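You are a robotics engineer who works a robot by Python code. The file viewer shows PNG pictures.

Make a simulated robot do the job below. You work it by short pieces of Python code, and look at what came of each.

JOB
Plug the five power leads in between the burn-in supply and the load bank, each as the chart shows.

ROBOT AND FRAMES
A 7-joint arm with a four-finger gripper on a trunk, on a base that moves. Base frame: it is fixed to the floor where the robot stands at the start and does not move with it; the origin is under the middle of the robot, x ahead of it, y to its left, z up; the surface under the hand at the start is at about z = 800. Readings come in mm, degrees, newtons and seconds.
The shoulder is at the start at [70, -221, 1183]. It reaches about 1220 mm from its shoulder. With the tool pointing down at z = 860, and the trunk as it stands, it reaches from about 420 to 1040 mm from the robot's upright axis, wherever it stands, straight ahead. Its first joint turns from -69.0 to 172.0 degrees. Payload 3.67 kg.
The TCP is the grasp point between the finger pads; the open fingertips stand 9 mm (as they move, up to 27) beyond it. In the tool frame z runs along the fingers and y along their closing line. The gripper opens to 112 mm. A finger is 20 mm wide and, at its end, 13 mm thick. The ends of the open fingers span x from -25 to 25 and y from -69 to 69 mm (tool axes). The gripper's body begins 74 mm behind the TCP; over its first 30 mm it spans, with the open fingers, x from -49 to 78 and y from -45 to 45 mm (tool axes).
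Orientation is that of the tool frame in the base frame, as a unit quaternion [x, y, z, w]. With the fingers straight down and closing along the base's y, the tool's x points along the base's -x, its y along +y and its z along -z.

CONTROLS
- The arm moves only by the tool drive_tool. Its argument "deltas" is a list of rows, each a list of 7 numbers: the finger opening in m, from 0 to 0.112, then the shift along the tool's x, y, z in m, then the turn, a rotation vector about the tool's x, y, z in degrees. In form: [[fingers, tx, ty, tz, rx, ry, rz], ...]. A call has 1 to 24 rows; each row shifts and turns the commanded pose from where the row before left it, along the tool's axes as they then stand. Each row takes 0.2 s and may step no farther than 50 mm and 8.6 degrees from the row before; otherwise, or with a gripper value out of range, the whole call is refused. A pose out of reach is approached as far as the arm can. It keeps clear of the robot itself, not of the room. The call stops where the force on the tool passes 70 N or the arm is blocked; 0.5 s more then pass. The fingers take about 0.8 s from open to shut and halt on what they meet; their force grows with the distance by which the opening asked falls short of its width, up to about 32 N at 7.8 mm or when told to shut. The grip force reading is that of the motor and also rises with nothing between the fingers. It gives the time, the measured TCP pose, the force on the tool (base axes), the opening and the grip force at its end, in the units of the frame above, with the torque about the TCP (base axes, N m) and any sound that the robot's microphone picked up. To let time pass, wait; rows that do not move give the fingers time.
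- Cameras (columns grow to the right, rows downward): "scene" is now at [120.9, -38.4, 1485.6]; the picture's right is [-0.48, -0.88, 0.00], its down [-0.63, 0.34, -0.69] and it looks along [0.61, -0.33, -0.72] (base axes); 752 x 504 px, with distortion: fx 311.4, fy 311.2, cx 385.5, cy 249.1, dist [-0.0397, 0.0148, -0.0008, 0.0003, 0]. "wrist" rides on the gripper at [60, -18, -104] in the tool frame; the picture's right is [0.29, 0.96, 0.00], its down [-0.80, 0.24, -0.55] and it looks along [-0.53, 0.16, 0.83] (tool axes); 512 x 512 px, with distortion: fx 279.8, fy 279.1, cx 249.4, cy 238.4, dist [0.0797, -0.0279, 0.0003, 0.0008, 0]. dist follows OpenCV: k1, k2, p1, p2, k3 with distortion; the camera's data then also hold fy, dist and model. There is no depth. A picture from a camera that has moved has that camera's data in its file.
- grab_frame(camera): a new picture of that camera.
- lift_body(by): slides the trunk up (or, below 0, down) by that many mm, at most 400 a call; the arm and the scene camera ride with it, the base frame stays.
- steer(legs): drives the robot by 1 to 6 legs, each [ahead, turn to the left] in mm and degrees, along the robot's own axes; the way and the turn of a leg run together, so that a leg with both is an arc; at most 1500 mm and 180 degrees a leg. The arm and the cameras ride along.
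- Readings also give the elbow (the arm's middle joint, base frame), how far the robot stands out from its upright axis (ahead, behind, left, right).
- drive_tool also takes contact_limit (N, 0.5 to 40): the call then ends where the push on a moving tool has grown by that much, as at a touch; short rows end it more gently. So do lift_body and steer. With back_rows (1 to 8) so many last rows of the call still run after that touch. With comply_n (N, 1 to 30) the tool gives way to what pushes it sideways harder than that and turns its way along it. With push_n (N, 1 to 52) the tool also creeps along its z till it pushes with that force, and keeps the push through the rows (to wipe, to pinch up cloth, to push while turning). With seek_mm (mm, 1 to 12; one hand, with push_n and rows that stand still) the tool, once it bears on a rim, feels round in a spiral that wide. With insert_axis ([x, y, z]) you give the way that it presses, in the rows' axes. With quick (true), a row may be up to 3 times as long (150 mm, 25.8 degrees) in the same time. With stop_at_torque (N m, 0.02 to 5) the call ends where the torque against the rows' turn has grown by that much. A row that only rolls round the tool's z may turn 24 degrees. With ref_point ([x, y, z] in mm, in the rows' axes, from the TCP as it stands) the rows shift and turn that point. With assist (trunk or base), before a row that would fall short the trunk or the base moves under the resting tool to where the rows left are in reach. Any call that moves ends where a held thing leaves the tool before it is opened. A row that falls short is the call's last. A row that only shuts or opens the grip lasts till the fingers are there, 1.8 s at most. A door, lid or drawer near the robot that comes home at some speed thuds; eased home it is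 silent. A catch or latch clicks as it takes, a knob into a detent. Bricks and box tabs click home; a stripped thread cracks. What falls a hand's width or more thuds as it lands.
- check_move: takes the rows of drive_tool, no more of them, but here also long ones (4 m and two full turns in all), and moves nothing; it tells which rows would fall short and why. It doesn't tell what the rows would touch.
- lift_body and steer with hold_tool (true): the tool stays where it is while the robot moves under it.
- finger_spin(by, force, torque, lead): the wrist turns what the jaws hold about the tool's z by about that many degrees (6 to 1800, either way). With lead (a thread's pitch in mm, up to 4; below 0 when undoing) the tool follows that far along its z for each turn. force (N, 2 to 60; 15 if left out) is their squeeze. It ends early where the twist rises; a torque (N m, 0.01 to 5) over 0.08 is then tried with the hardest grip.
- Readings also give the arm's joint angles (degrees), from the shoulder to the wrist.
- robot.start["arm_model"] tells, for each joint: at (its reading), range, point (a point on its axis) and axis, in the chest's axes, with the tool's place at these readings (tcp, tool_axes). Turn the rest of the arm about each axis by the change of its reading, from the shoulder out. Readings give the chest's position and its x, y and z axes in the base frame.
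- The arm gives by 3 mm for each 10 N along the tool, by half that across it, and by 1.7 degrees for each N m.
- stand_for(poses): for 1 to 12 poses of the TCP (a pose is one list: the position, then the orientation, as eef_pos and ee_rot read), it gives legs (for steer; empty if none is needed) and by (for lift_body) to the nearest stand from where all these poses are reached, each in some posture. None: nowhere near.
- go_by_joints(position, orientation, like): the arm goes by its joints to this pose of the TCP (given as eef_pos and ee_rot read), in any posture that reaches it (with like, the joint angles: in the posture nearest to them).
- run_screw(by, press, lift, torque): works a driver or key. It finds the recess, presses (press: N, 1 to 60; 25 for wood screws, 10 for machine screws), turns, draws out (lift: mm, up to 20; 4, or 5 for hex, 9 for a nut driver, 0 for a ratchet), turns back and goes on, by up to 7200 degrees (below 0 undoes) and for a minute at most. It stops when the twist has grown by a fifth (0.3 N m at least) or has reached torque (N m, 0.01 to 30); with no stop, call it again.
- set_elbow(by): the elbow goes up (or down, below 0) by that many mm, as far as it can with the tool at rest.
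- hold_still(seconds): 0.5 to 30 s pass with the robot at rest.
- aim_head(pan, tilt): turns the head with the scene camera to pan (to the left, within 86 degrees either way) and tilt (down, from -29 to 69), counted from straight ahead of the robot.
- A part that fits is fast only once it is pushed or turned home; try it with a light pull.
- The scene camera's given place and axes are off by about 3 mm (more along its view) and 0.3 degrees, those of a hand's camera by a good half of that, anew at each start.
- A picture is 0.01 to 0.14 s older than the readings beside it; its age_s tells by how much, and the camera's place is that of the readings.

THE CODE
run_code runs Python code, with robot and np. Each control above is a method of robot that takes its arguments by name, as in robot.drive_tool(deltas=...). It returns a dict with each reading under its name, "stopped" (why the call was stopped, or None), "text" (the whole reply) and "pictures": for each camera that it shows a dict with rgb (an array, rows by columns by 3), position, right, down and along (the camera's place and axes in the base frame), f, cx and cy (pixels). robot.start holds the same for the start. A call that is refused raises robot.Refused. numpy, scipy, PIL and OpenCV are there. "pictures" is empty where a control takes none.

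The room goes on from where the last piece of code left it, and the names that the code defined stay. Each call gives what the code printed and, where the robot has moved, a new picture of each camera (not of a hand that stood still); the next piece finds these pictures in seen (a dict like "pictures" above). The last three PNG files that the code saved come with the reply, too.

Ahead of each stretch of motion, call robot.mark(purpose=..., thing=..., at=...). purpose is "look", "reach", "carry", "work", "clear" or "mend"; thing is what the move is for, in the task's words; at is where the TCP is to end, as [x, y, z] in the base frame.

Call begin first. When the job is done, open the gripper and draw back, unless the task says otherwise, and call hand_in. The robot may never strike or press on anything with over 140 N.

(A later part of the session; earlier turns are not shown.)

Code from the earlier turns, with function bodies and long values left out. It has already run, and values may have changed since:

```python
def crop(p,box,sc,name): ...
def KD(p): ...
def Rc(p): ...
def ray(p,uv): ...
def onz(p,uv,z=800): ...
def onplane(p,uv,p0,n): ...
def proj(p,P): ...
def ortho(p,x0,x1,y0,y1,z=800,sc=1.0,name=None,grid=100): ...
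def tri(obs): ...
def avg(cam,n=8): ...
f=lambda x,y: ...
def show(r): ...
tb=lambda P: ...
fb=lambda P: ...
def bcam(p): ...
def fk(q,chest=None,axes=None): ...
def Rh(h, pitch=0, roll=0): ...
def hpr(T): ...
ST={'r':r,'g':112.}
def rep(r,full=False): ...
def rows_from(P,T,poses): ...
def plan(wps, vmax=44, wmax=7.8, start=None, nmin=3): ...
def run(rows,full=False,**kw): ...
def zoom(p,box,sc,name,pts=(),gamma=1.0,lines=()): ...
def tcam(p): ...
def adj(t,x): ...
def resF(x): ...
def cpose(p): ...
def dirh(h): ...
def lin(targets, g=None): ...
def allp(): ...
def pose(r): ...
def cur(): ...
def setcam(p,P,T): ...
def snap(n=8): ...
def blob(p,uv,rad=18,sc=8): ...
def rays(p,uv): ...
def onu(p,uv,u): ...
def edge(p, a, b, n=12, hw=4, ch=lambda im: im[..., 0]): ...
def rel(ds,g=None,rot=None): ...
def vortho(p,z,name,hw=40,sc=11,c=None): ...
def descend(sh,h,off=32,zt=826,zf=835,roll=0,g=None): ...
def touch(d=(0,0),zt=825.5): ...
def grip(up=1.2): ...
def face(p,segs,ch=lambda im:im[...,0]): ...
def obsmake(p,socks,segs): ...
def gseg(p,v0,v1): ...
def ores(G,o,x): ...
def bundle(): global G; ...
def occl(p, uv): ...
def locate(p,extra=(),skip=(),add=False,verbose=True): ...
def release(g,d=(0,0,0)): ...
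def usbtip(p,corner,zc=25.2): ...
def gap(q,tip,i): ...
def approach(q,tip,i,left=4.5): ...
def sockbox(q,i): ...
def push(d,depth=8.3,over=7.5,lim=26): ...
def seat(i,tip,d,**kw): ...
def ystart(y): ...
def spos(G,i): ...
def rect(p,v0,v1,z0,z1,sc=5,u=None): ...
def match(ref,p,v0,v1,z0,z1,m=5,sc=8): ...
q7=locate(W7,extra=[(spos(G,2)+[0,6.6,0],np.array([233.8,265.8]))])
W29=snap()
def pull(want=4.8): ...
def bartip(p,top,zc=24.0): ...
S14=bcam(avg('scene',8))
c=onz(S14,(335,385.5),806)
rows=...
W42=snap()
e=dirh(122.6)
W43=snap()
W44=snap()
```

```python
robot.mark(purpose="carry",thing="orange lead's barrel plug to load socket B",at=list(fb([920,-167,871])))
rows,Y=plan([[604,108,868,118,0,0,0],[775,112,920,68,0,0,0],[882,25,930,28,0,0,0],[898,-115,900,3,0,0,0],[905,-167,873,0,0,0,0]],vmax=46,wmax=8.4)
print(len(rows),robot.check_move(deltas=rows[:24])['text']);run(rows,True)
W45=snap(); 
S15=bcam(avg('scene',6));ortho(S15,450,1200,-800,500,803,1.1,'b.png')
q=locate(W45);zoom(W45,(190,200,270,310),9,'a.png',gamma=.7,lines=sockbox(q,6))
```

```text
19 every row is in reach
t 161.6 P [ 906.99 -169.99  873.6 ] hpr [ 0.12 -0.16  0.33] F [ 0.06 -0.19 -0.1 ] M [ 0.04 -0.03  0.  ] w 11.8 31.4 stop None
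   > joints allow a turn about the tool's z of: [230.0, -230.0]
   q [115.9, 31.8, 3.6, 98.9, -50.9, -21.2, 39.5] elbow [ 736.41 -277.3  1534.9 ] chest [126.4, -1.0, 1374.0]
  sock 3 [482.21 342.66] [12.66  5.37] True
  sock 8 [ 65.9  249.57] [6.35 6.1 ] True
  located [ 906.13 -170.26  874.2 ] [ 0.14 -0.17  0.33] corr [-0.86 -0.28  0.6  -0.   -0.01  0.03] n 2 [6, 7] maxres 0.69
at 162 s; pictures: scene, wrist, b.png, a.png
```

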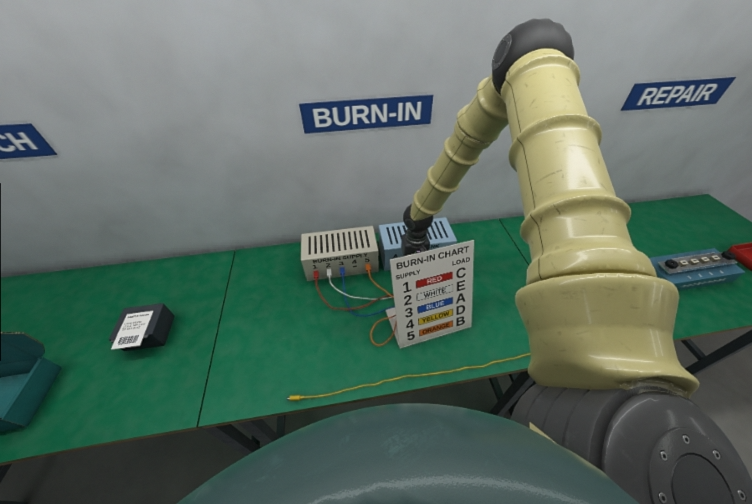

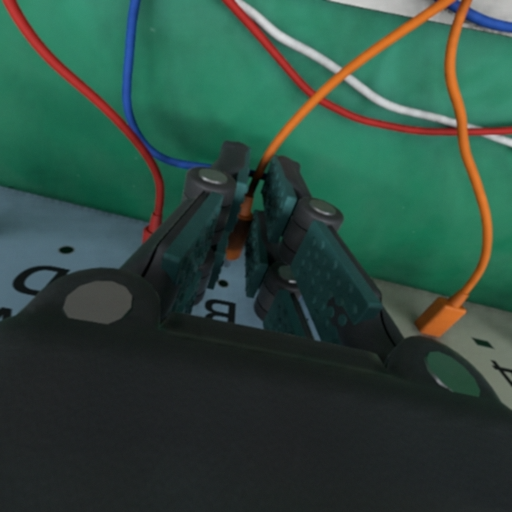

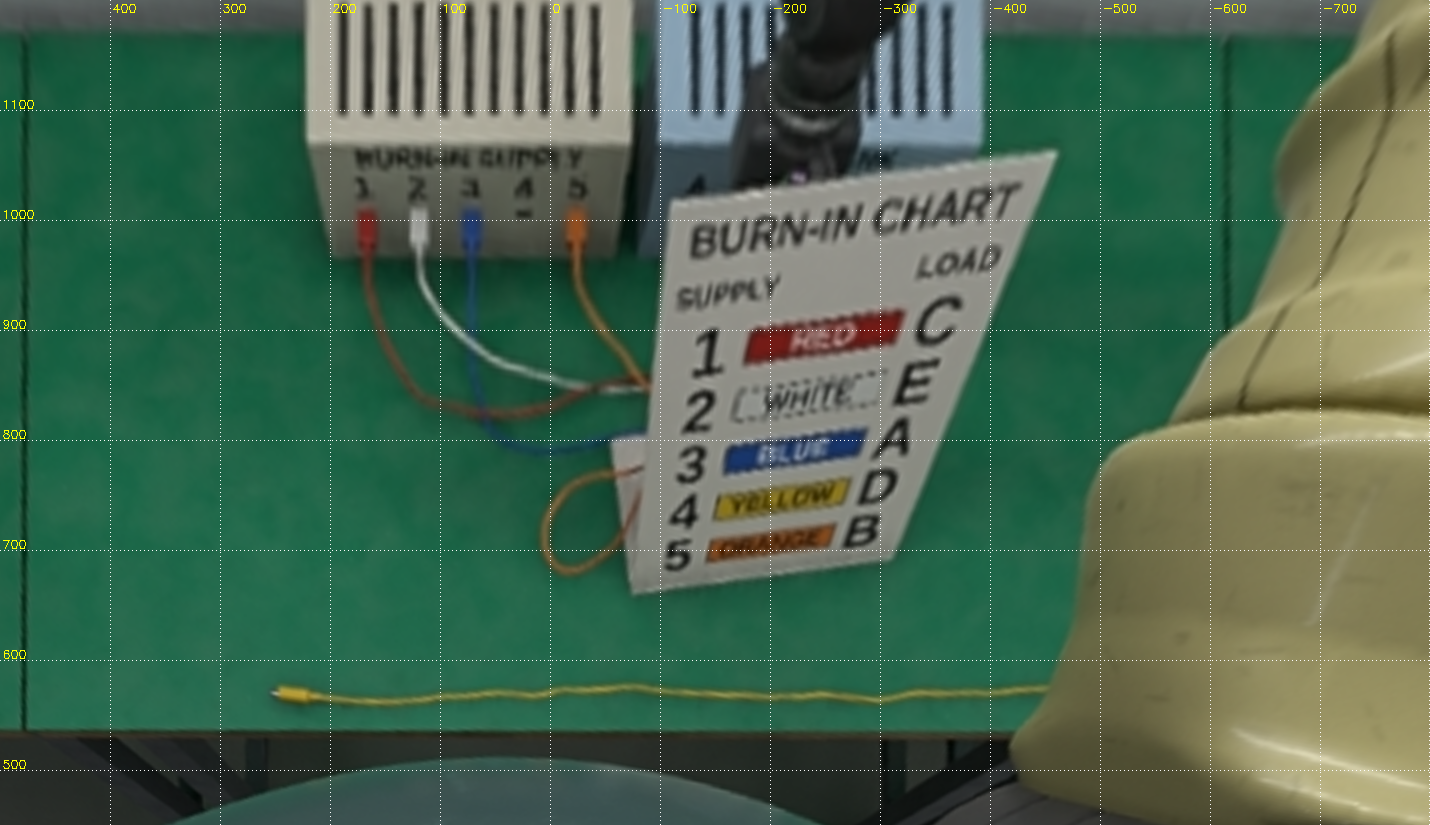

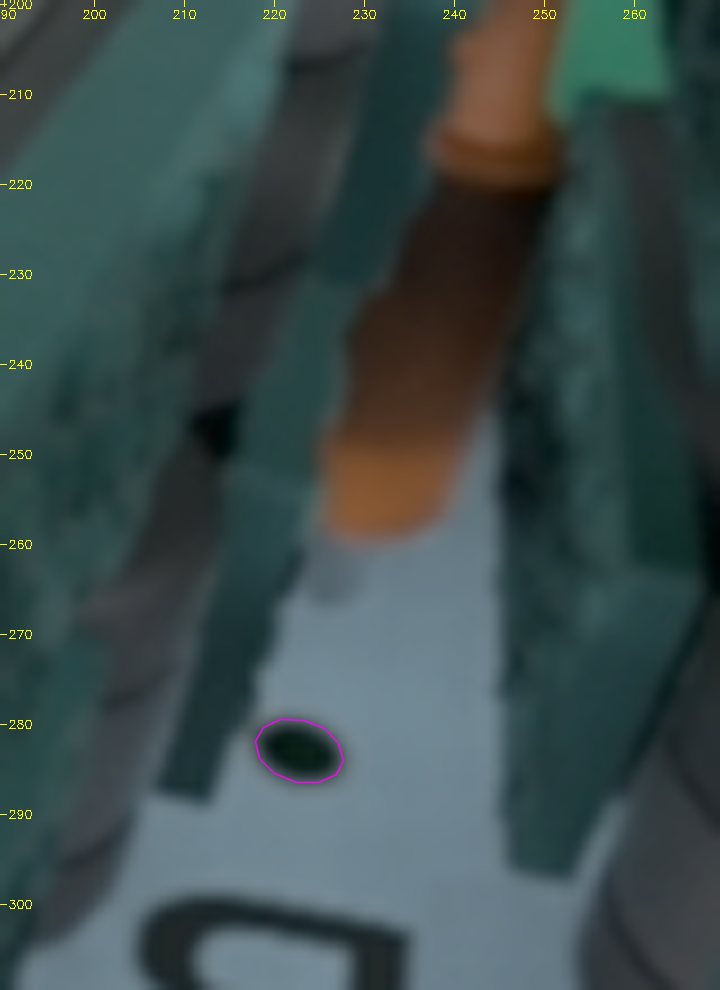

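```python
tip=bartip(W45,(225.9,267.3),23.3);tip[1]=.4;gap(q,tip,6)
robot.mark(purpose="work",thing="orange lead's barrel plug into load socket B",at=list(fb([933,-167,871])))
approach(q,tip,6,5.5)
W46=snap(); q=locate(W46); d=gap(q,tip,6)
zoom(W46,(200,235,260,295),12,'a.png',gamma=.6,lines=sockbox(q,6))
```

```text
tip in tool [-42.88   0.25  23.3 ]
to socket [18.35  2.51 -4.04] hpr [ 0.14 -0.17  0.33]
t 162.7 P [ 918.46 -166.44  870.9 ] hpr [-0.41 -0.38 -0.23] F [-1.23 -0.1  -0.4 ] M [0.05 0.04 0.  ] w 11.8 32.1 stop None
   > joints allow a turn about the tool's z of: [230.0, -220.0]
  sock 8 [ 57.16 234.11] [6.49 6.14] True
  located [ 918.56 -167.    870.83] [-0.41 -0.4  -0.23] corr [ 0.1  -0.55 -0.07 -0.   -0.01 -0.  ] n 1 [8, 6] maxres 0.27
to socket [ 5.83 -0.11 -0.83] hpr [-0.41 -0.4  -0.23]
at 163 s; pictures: scene, wrist, a.png
```

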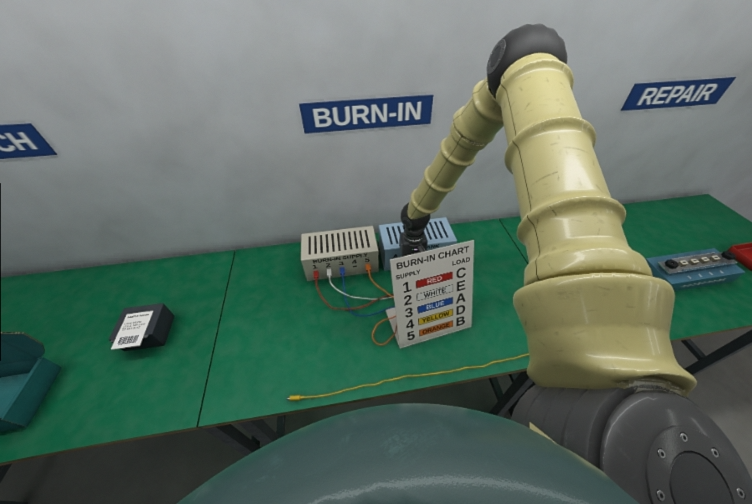

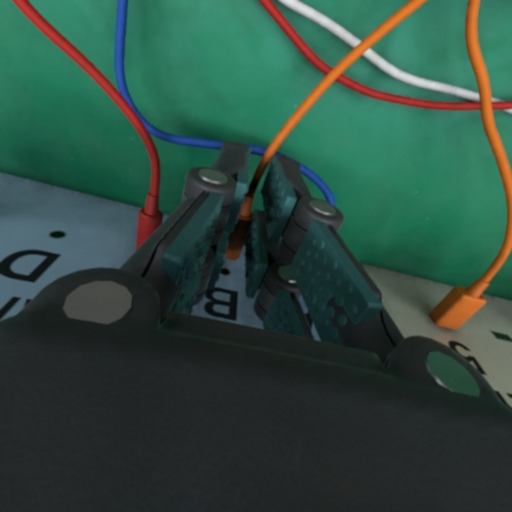

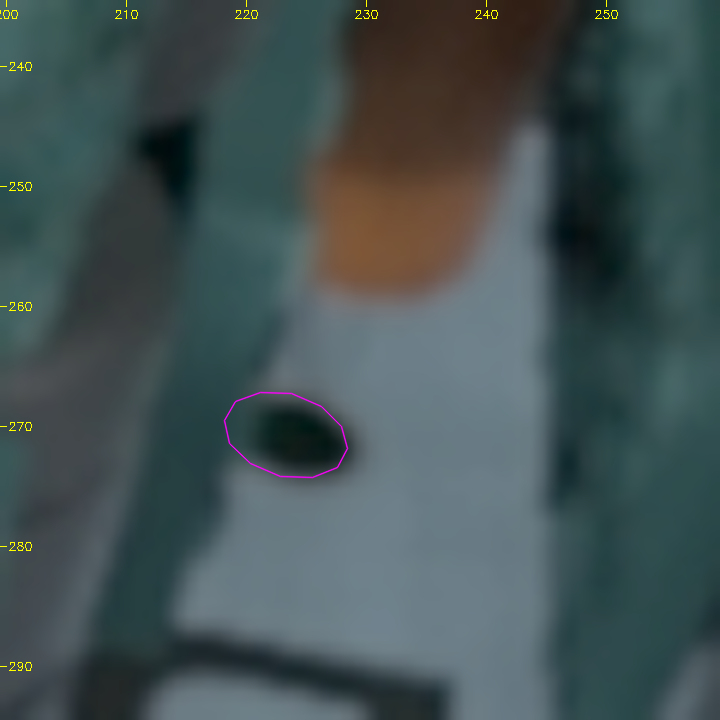

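```python
d[1]=0;d[2]=-.6
seat(6,tip,d,depth=8.3,over=8,lim=30)
```

```text
t 164.4 P [ 932.32 -167.79  871.4 ] hpr [-0.23  0.5  -0.23] F [-19.65   2.57   2.4 ] M [0.11 0.4  0.07] w 11.5 31.8 stop None
   > joints allow a turn about the tool's z of: [220.0, -220.0]
   > heard: snap
to socket [-7.69 -0.12 -0.5 ] hpr [-0.23  0.5  -0.23]
t 165.3 P [ 932.15 -166.69  870.4 ] hpr [-0.46 -0.73 -0.24] F [ 8.06  0.18 -0.4 ] M [ 0.03 -0.14 -0.01] w 11.5 32.2 stop None
   > mean force: [6.15, -2.4, -0.31]
   > joints allow a turn about the tool's z of: [220.0, -220.0]
to socket [-7.56 -0.13 -0.56] hpr [-0.45 -0.73 -0.25]
at 165 s; pictures: scene, wrist, a.png
```

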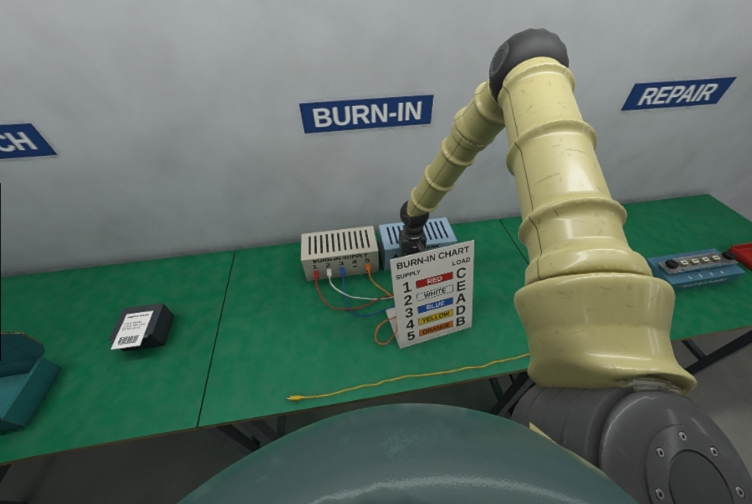

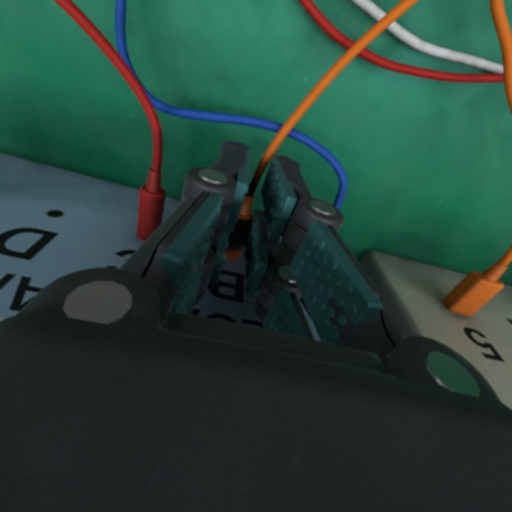

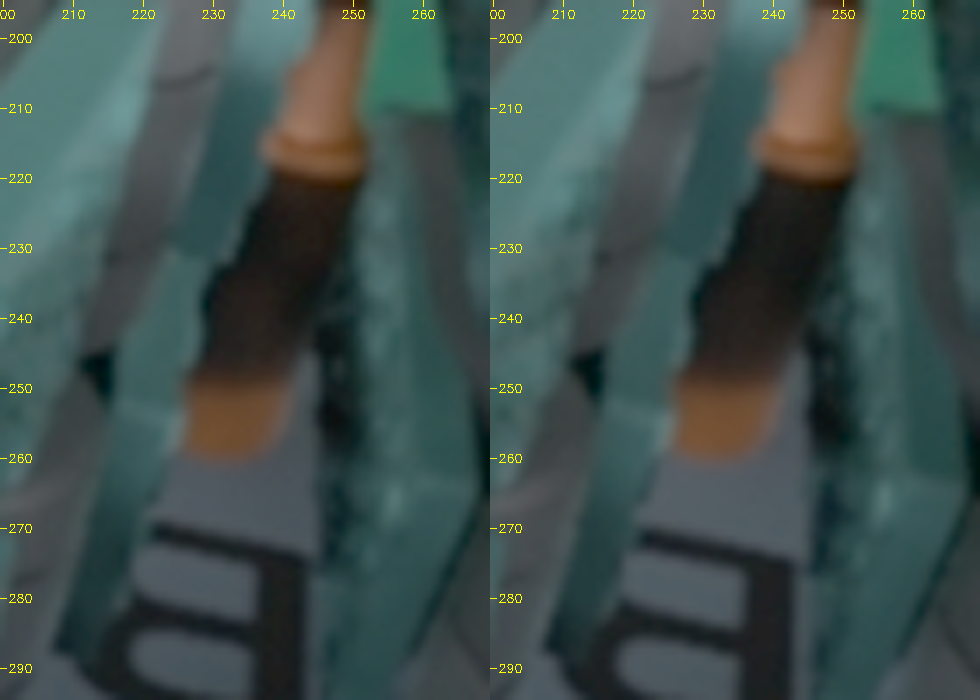

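```python
robot.mark(purpose="clear",thing="orange lead's barrel plug",at=list(fb([922,-171,910])))
release(23,(2.5,0,0))
robot.mark(purpose="reach",thing="yellow lead's flat plug",at=list(fb([575,-477,829])))
rows,Y=plan([[922,-171,910,0,0,0,23],[905,-350,965,-22,0,0,24],[810,-470,965,-52,0,0,24],[660,-482,920,-78,0,0,24],[577,-474,866,-88,0,0,24]],vmax=48)
print(len(rows),robot.check_move(deltas=rows)['text']);run(rows,True)
W47=snap(); vortho(W47,808.5,'b.png',hw=45,sc=10)
S16=bcam(avg('scene',6));ortho(S16,450,1200,-800,500,803,1.1,'a.png')
```

```text
t 166.0 P [ 932.25 -167.6   870.6 ] hpr [-0.41 -0.23 -0.1 ] F [-0.38  0.19 -0.2 ] M [ 0.01  0.01 -0.01] w 22.0 0.0 stop None
   > joints allow a turn about the tool's z of: [220.0, -220.0]
17 every row is in reach
t 169.8 P [ 577.22 -473.31  865.6 ] hpr [-87.9    0.08   0.36] F [-0.63 -0.   -0.5 ] M [ 0.03 -0.02 -0.01] w 22.0 0.0 stop None
   > joints allow a turn about the tool's z of: [200.0, -360.0]
   q [133.7, 51.2, -40.7, 123.4, -26.7, 8.9, 71.2] elbow [ 620.88 -472.02 1567.9 ] chest [125.5, -0.9, 1375.8]
at 170 s; pictures: scene, wrist, b.png, a.png
```

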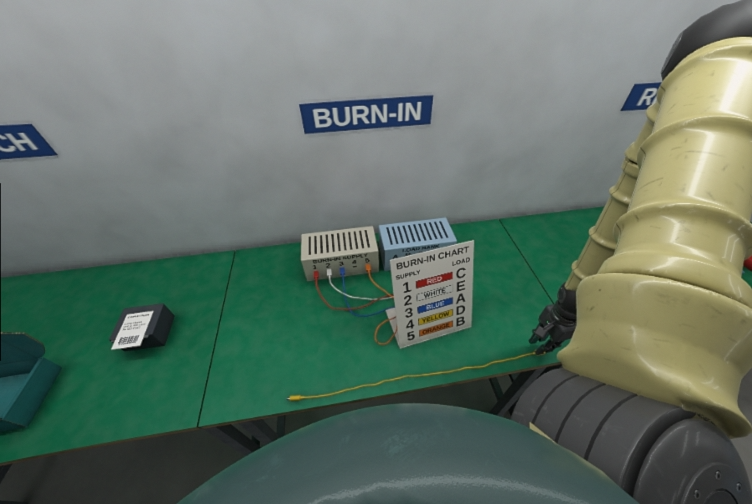

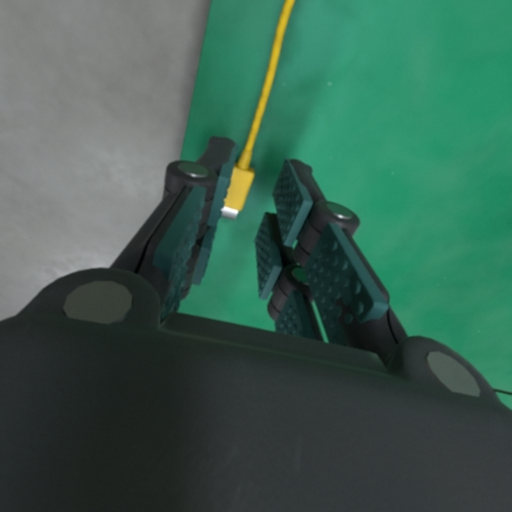

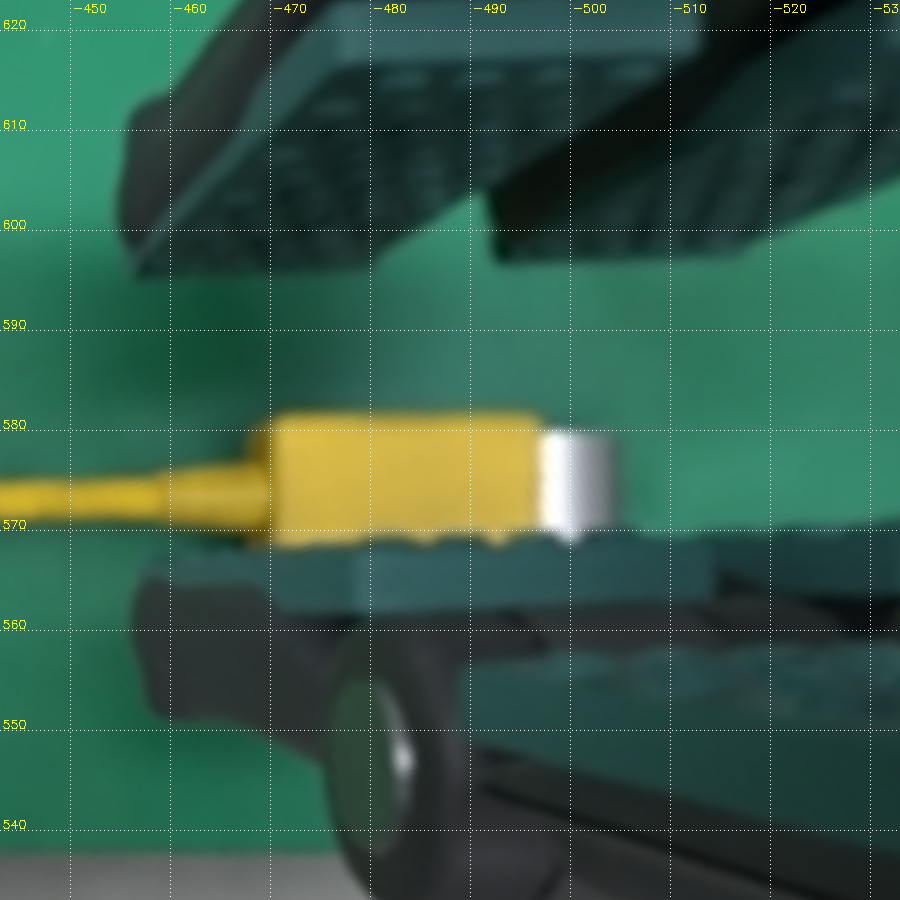

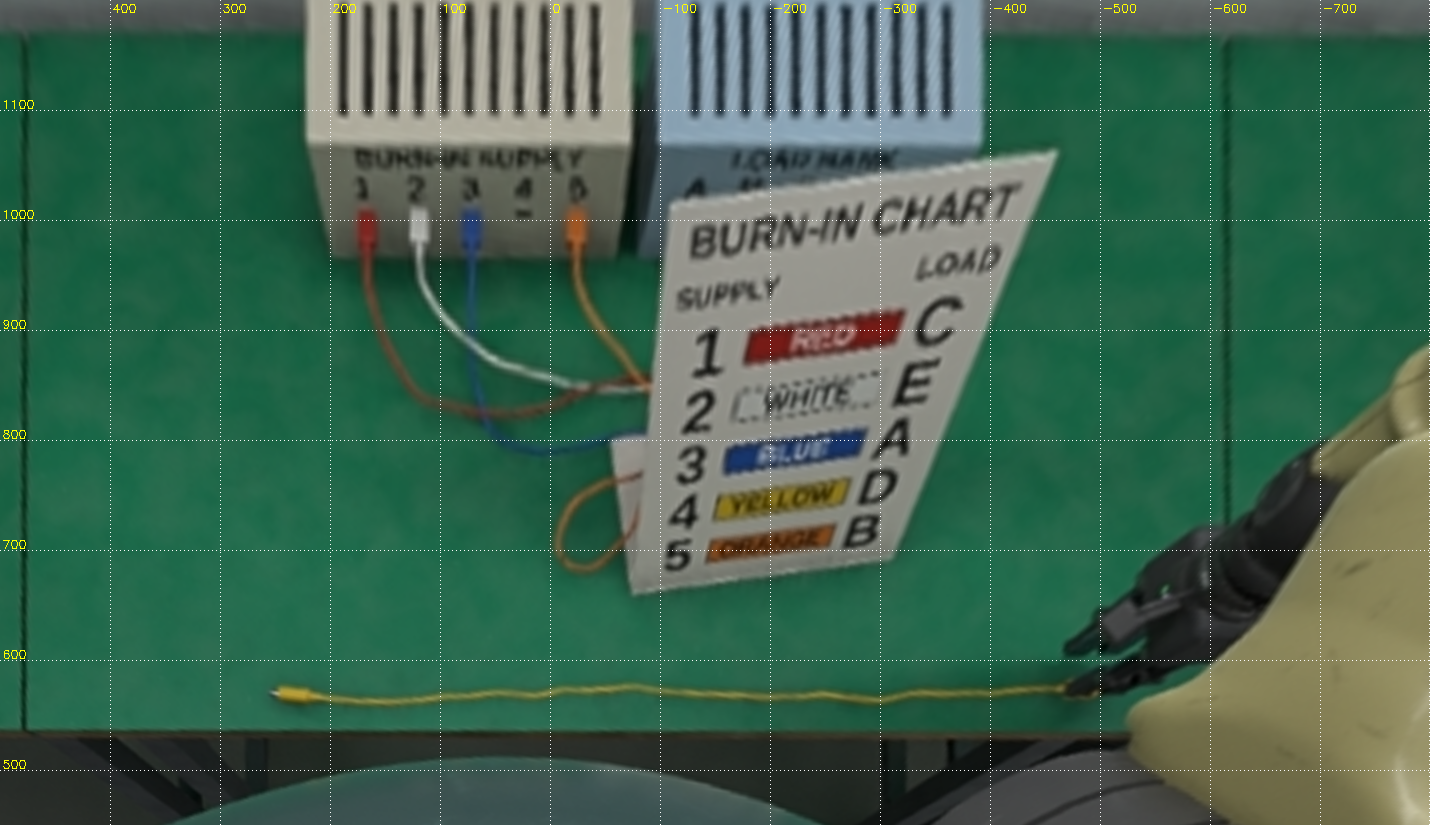

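```python
tg=descend((574.0,-497),-89.8,off=31.0,zf=835,g=25)
touch((0,0),823.5)
grip(1.2)
W48=snap(); zoom(W48,(200,170,280,280),8,'c.png',gamma=.8)
if 15<ST['r']['grip_width']<17:
    robot.mark(purpose="carry",thing="yellow lead's flat plug round the chart to supply socket 4",at=list(fb([922,24,872])))
    rows,Y=plan([[592,-458,875,-88,0,0,0],[663,-335,975,-84,0,0,0],[660,-60,990,-72,0,0,0],[728,135,970,-42,0,0,0],[835,120,930,-14,0,0,0],[903,24,874,0,0,0,0]],vmax=49,wmax=8.4)
    t=robot.check_move(deltas=rows[:24])['text'];print(len(rows),t)
    if 'every row' in t:
        run(rows,True)
        W49=snap(); 
        S17=bcam(avg('scene',6));ortho(S17,450,1200,-800,500,803,1.1,'b.png')
        q=locate(W49);zoom(W49,(190,200,270,310),9,'a.png',gamma=.7,lines=sockbox(q,3))
```

```text
t 170.8 P [ 573.72 -467.95  836.2 ] hpr [-89.91  -0.23  -0.25] F [-0.03 -0.22  0.1 ] M [ 0.   -0.01 -0.01] w 25.9 0.1 stop None
   > joints allow a turn about the tool's z of: [200.0, -360.0]
t 172.2 P [ 574.6  -466.81  827.7 ] hpr [-89.9   -0.18  -0.24] F [ 0.16 -0.47  0.9 ] M [ 0.02 -0.02  0.02] w 25.9 0.0 stop stopped in row 4: the force on the tool changed by as much as was asked; the commanded pose now lies on the row's line, as far along as the tool got
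   > joints allow a turn about the tool's z of: [200.0, -360.0]
   > stopped in row 4: the force on the tool changed by as much as was asked; the commanded pose now lies on the row's line, as far along as the tool got
t 172.8 P [ 573.69 -467.22  829.  ] hpr [-89.91  -0.16  -0.23] F [-0.1  0.6  1.1] M [-0.02  0.    0.02] w 16.2 32.0 stop None
   > joints allow a turn about the tool's z of: [200.0, -360.0]
23 every row is in reach
t 177.9 P [900.68  24.67 873.4 ] hpr [ 0.07  0.18 -0.02] F [0.7  0.13 0.2 ] M [ 0.02  0.01 -0.02] w 16.2 31.8 stop None
   > joints allow a turn about the tool's z of: [210.0, -240.0]
   q [112.5, 12.3, 7.7, 95.9, -35.9, -20.4, 44.1] elbow [ 750.24  -95.49 1534.1 ] chest [125.9, -0.1, 1374.4]
  located [901.    24.67 873.63] [ 0.1   0.18 -0.04] corr [ 0.32  0.    0.23 -0.02 -0.    0.03] n 0 [4, 3] maxres 0.28
at 178 s; pictures: scene, wrist, c.png, b.png, a.png
```

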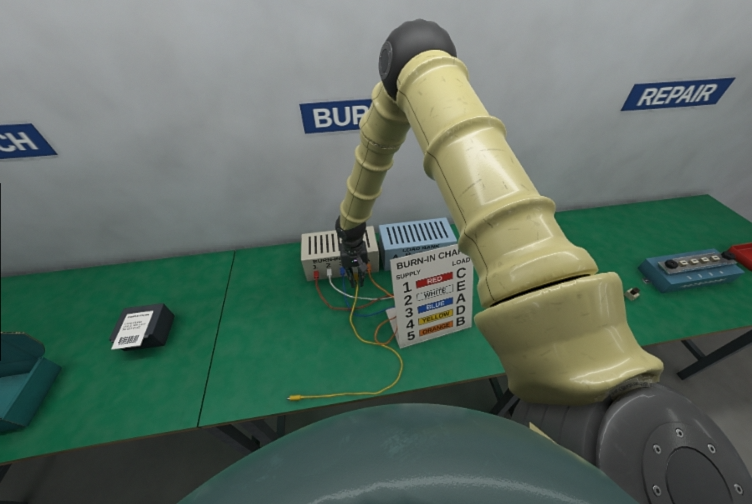

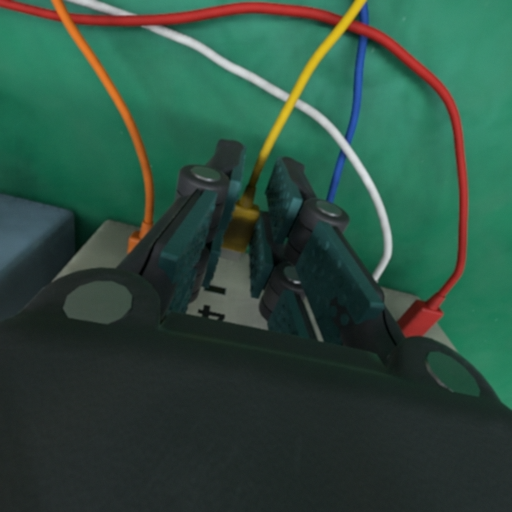

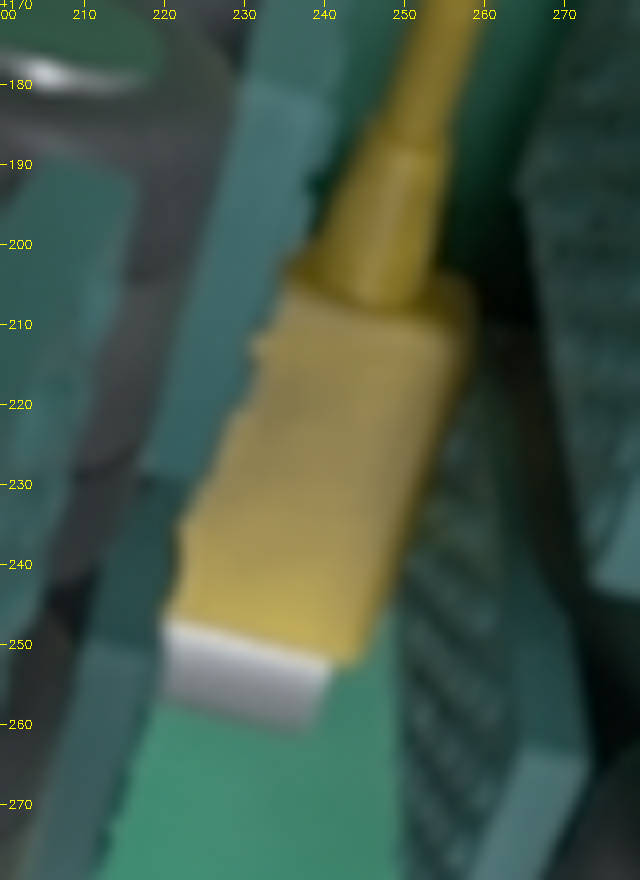

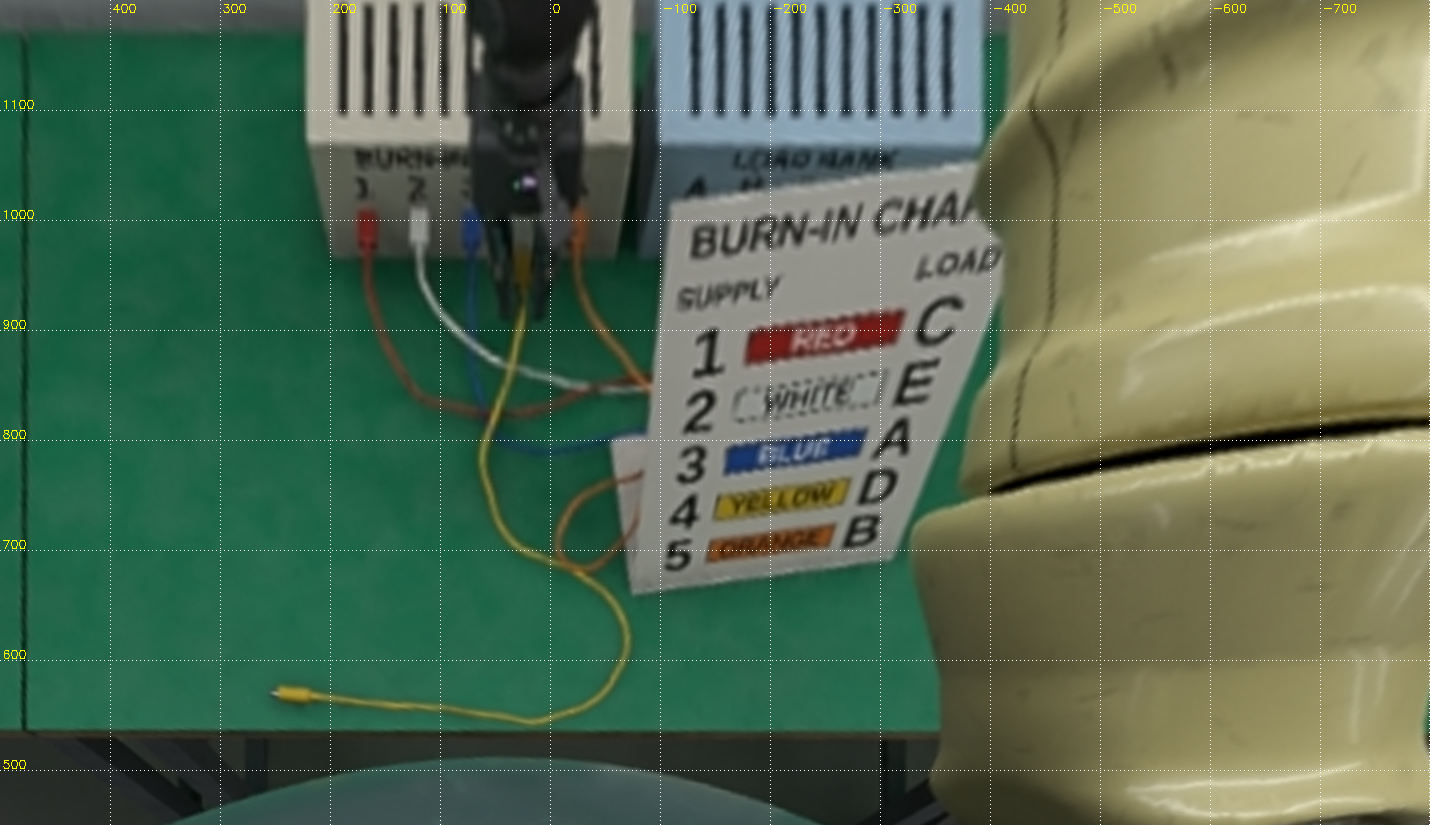

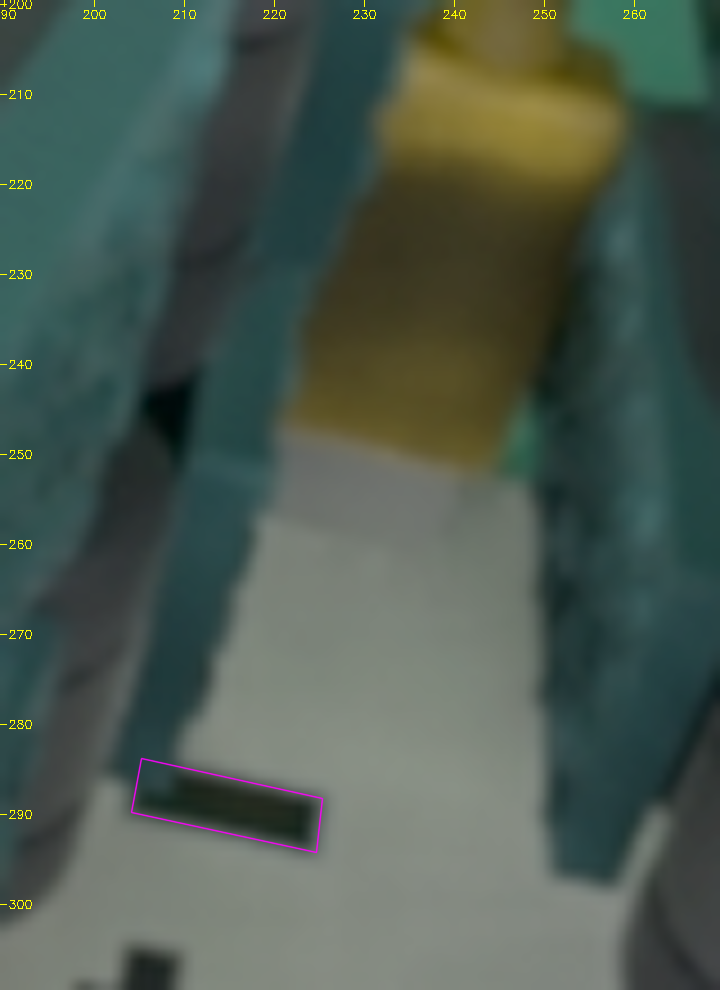

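```python
q=locate(W49,extra=[(spos(G,3)+[0,6.6,0],np.array([224.5,291.]))])
tip=usbtip(W49,(237.7,261.8));gap(q,tip,3)
robot.mark(purpose="work",thing="yellow lead's flat plug into supply socket 4",at=list(fb([937,24,872])))
approach(q,tip,3,5.5)
W50=snap(); q=locate(W50); d=gap(q,tip,3)
zoom(W50,(200,235,260,295),12,'a.png',gamma=.6,lines=sockbox(q,3));print(proj(q,spos(G,3)+[0,6.6,0]))
```

```text
located [900.95  24.99 873.71] [ 0.1   0.18 -0.04] corr [ 0.27  0.32  0.31 -0.02 -0.    0.03] n 1 [4, 3] maxres 0.29
tip in tool [-38.78   0.32  25.2 ]
to socket [28.02 -1.44 -1.39] hpr [ 0.1   0.18 -0.04]
t 178.9 P [924.02  23.34 870.1 ] hpr [ 0.15 -0.23 -0.06] F [ 0.7   0.13 -0.2 ] M [0.03 0.   0.  ] w 16.2 32.4 stop None
   > joints allow a turn about the tool's z of: [200.0, -240.0]
  located [924.56  23.34 870.41] [ 0.14 -0.23 -0.06] corr [ 0.54 -0.    0.31  0.   -0.01 -0.01] n 0 [3, 2] maxres 0.38
to socket [4.23 0.19 1.62] hpr [ 0.14 -0.23 -0.06]
[236.82 266.82]
at 179 s; pictures: scene, wrist, a.png
```

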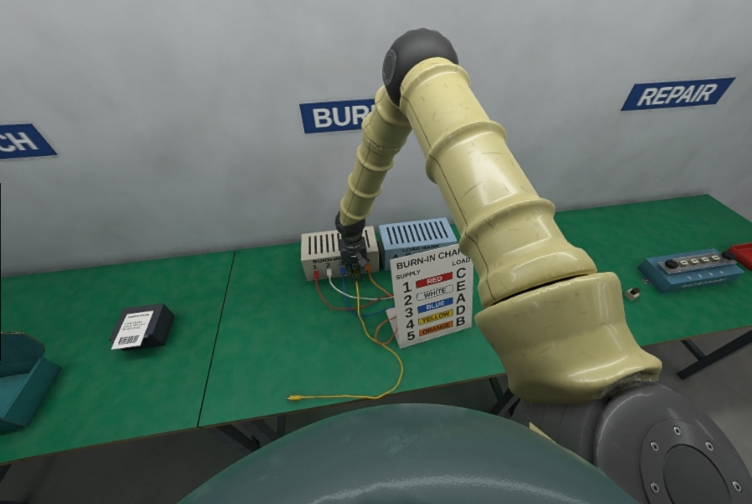

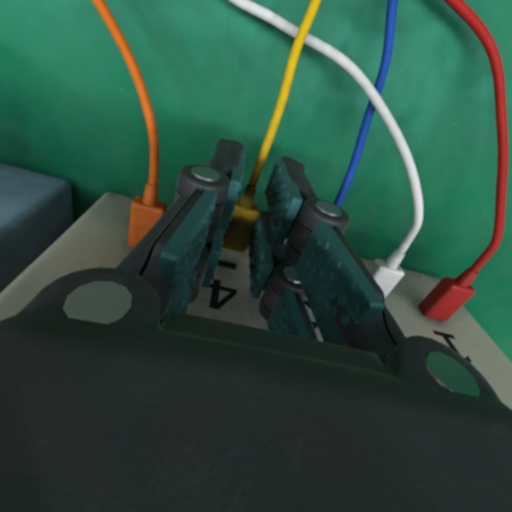

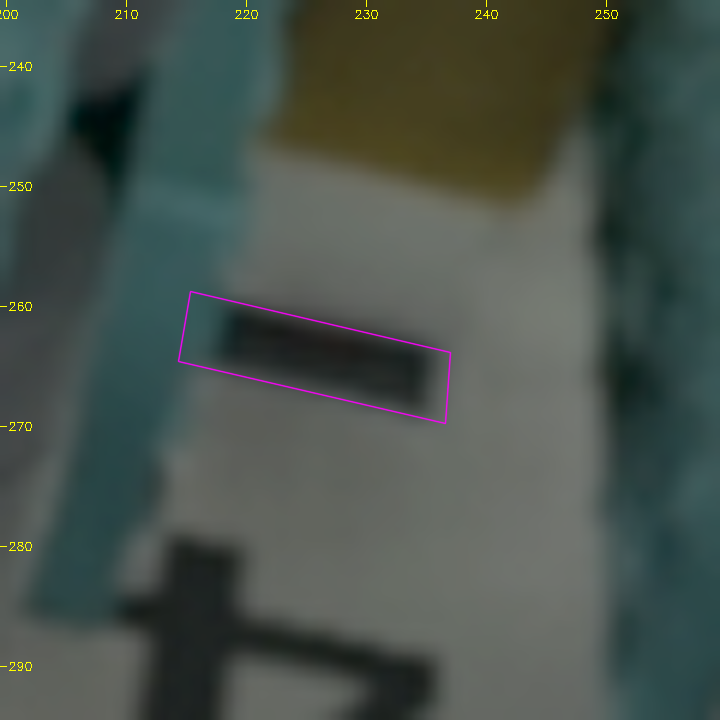

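```python
q29=locate(W29,extra=[match(q7,W29,63,79,857,876),(spos(G,0)+[0,6.6,0],np.array([236.9,268.8]))],skip=(3,))
q=locate(W50,extra=[(spos(G,3)+[0,6.6,0],np.array([235.4,266.1])),match(q29,W50,154,168,855,866,m=3)]); d=gap(q,tip,3)
if abs(d[2]-1)<1.2 and abs(d[1]+.6)<.6: seat(3,tip,d)
```

```text
match 0.95 [ 0.   -0.75  0.5 ]
  located [921.56 158.54 872.23] [-0.27 -0.29 -0.07] corr [-0.46  1.03 -0.07 -0.01 -0.    0.02] n 2 [4] maxres 0.18
  match 0.98 [ 0.    0.12 -1.12]
  located [924.64  24.23 870.51] [ 0.13 -0.21 -0.06] corr [ 0.62  0.88  0.41 -0.    0.02 -0.01] n 2 [3, 2] maxres 0.65
to socket [ 4.16 -0.68  1.54] hpr [ 0.13 -0.21 -0.06]
t 180.6 P [936.17  21.42 873.4 ] hpr [ 0.06  0.58 -0.19] F [-19.01   0.36   3.  ] M [-0.02  0.28  0.  ] w 16.2 32.0 stop None
   > joints allow a turn about the tool's z of: [200.0, -230.0]
   > heard: snap
to socket [-7.69  2.24 -0.99] hpr [ 0.04  0.57 -0.18]
t 181.5 P [936.13  24.04 873.  ] hpr [ 0.06 -0.48 -0.06] F [ 6.48 -0.14  0.2 ] M [-0.01 -0.15 -0.02] w 16.2 31.8 stop None
   > mean force: [5.51, -2.51, -0.52]
   > joints allow a turn about the tool's z of: [200.0, -240.0]
to socket [-7.5  -0.45 -1.16] hpr [ 0.05 -0.48 -0.05]
at 182 s; pictures: scene, wrist, a.png
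```

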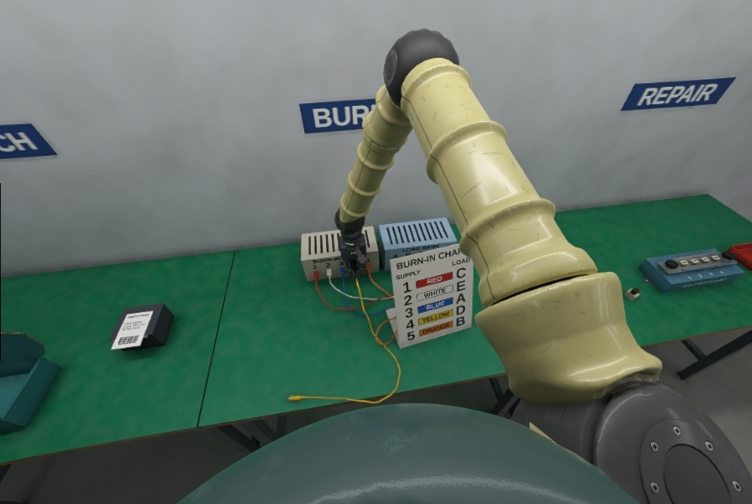

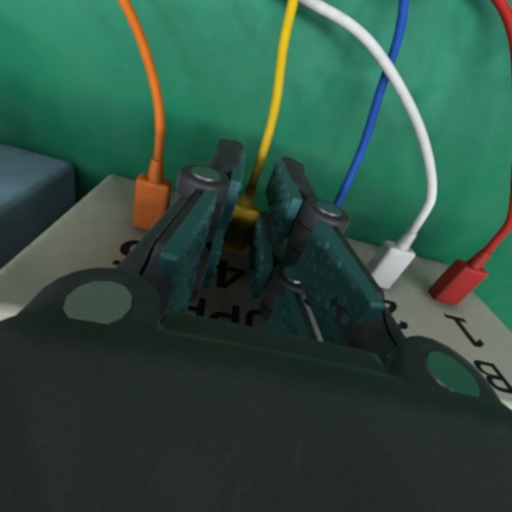

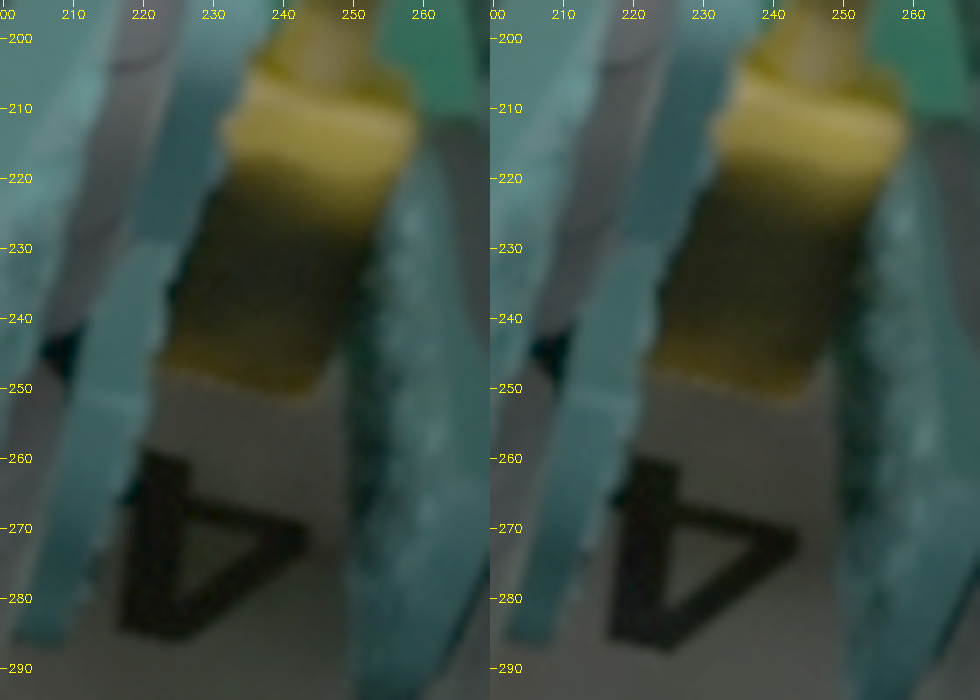

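```python
robot.mark(purpose="clear",thing="yellow lead's flat plug",at=list(fb([925,28,905])))
release(24,(2,0,0))
robot.mark(purpose="reach",thing="yellow lead's barrel plug",at=list(fb([569,216,829])))
rows,Y=plan([[925,28,905,2,0,0,24],[800,130,935,35,0,0,23],[640,205,905,73,0,0,23],[570,215,866,86,0,0,23]],vmax=48,wmax=8.4)
print(len(rows),robot.check_move(deltas=rows)['text']);run(rows,True)
W51=snap(); vortho(W51,806,'b.png',hw=50,sc=9)
S18=bcam(avg('scene',6));ortho(S18,450,1200,-800,500,803,1.1,'a.png')
```

```text
t 182.2 P [935.06  22.52 872.2 ] hpr [ 0.04 -0.54 -0.02] F [ 0.03 -0.09  0.6 ] M [-0.04  0.03  0.01] w 24.3 0.0 stop None
   > joints allow a turn about the tool's z of: [200.0, -230.0]
13 every row is in reach
t 185.8 P [570.14 215.51 866.8 ] hpr [86.16 -0.34  0.23] F [-0.92 -0.1   1.2 ] M [-0.01 -0.04  0.02] w 24.3 0.0 stop None
   > joints allow a turn about the tool's z of: [170.0, -50.0]
   q [113.0, -9.6, 25.0, 120.6, -108.3, -20.0, 60.5] elbow [ 682.57  101.2  1543.9 ] chest [126.1, -0.4, 1373.6]
at 186 s; pictures: scene, wrist, b.png, a.png
```

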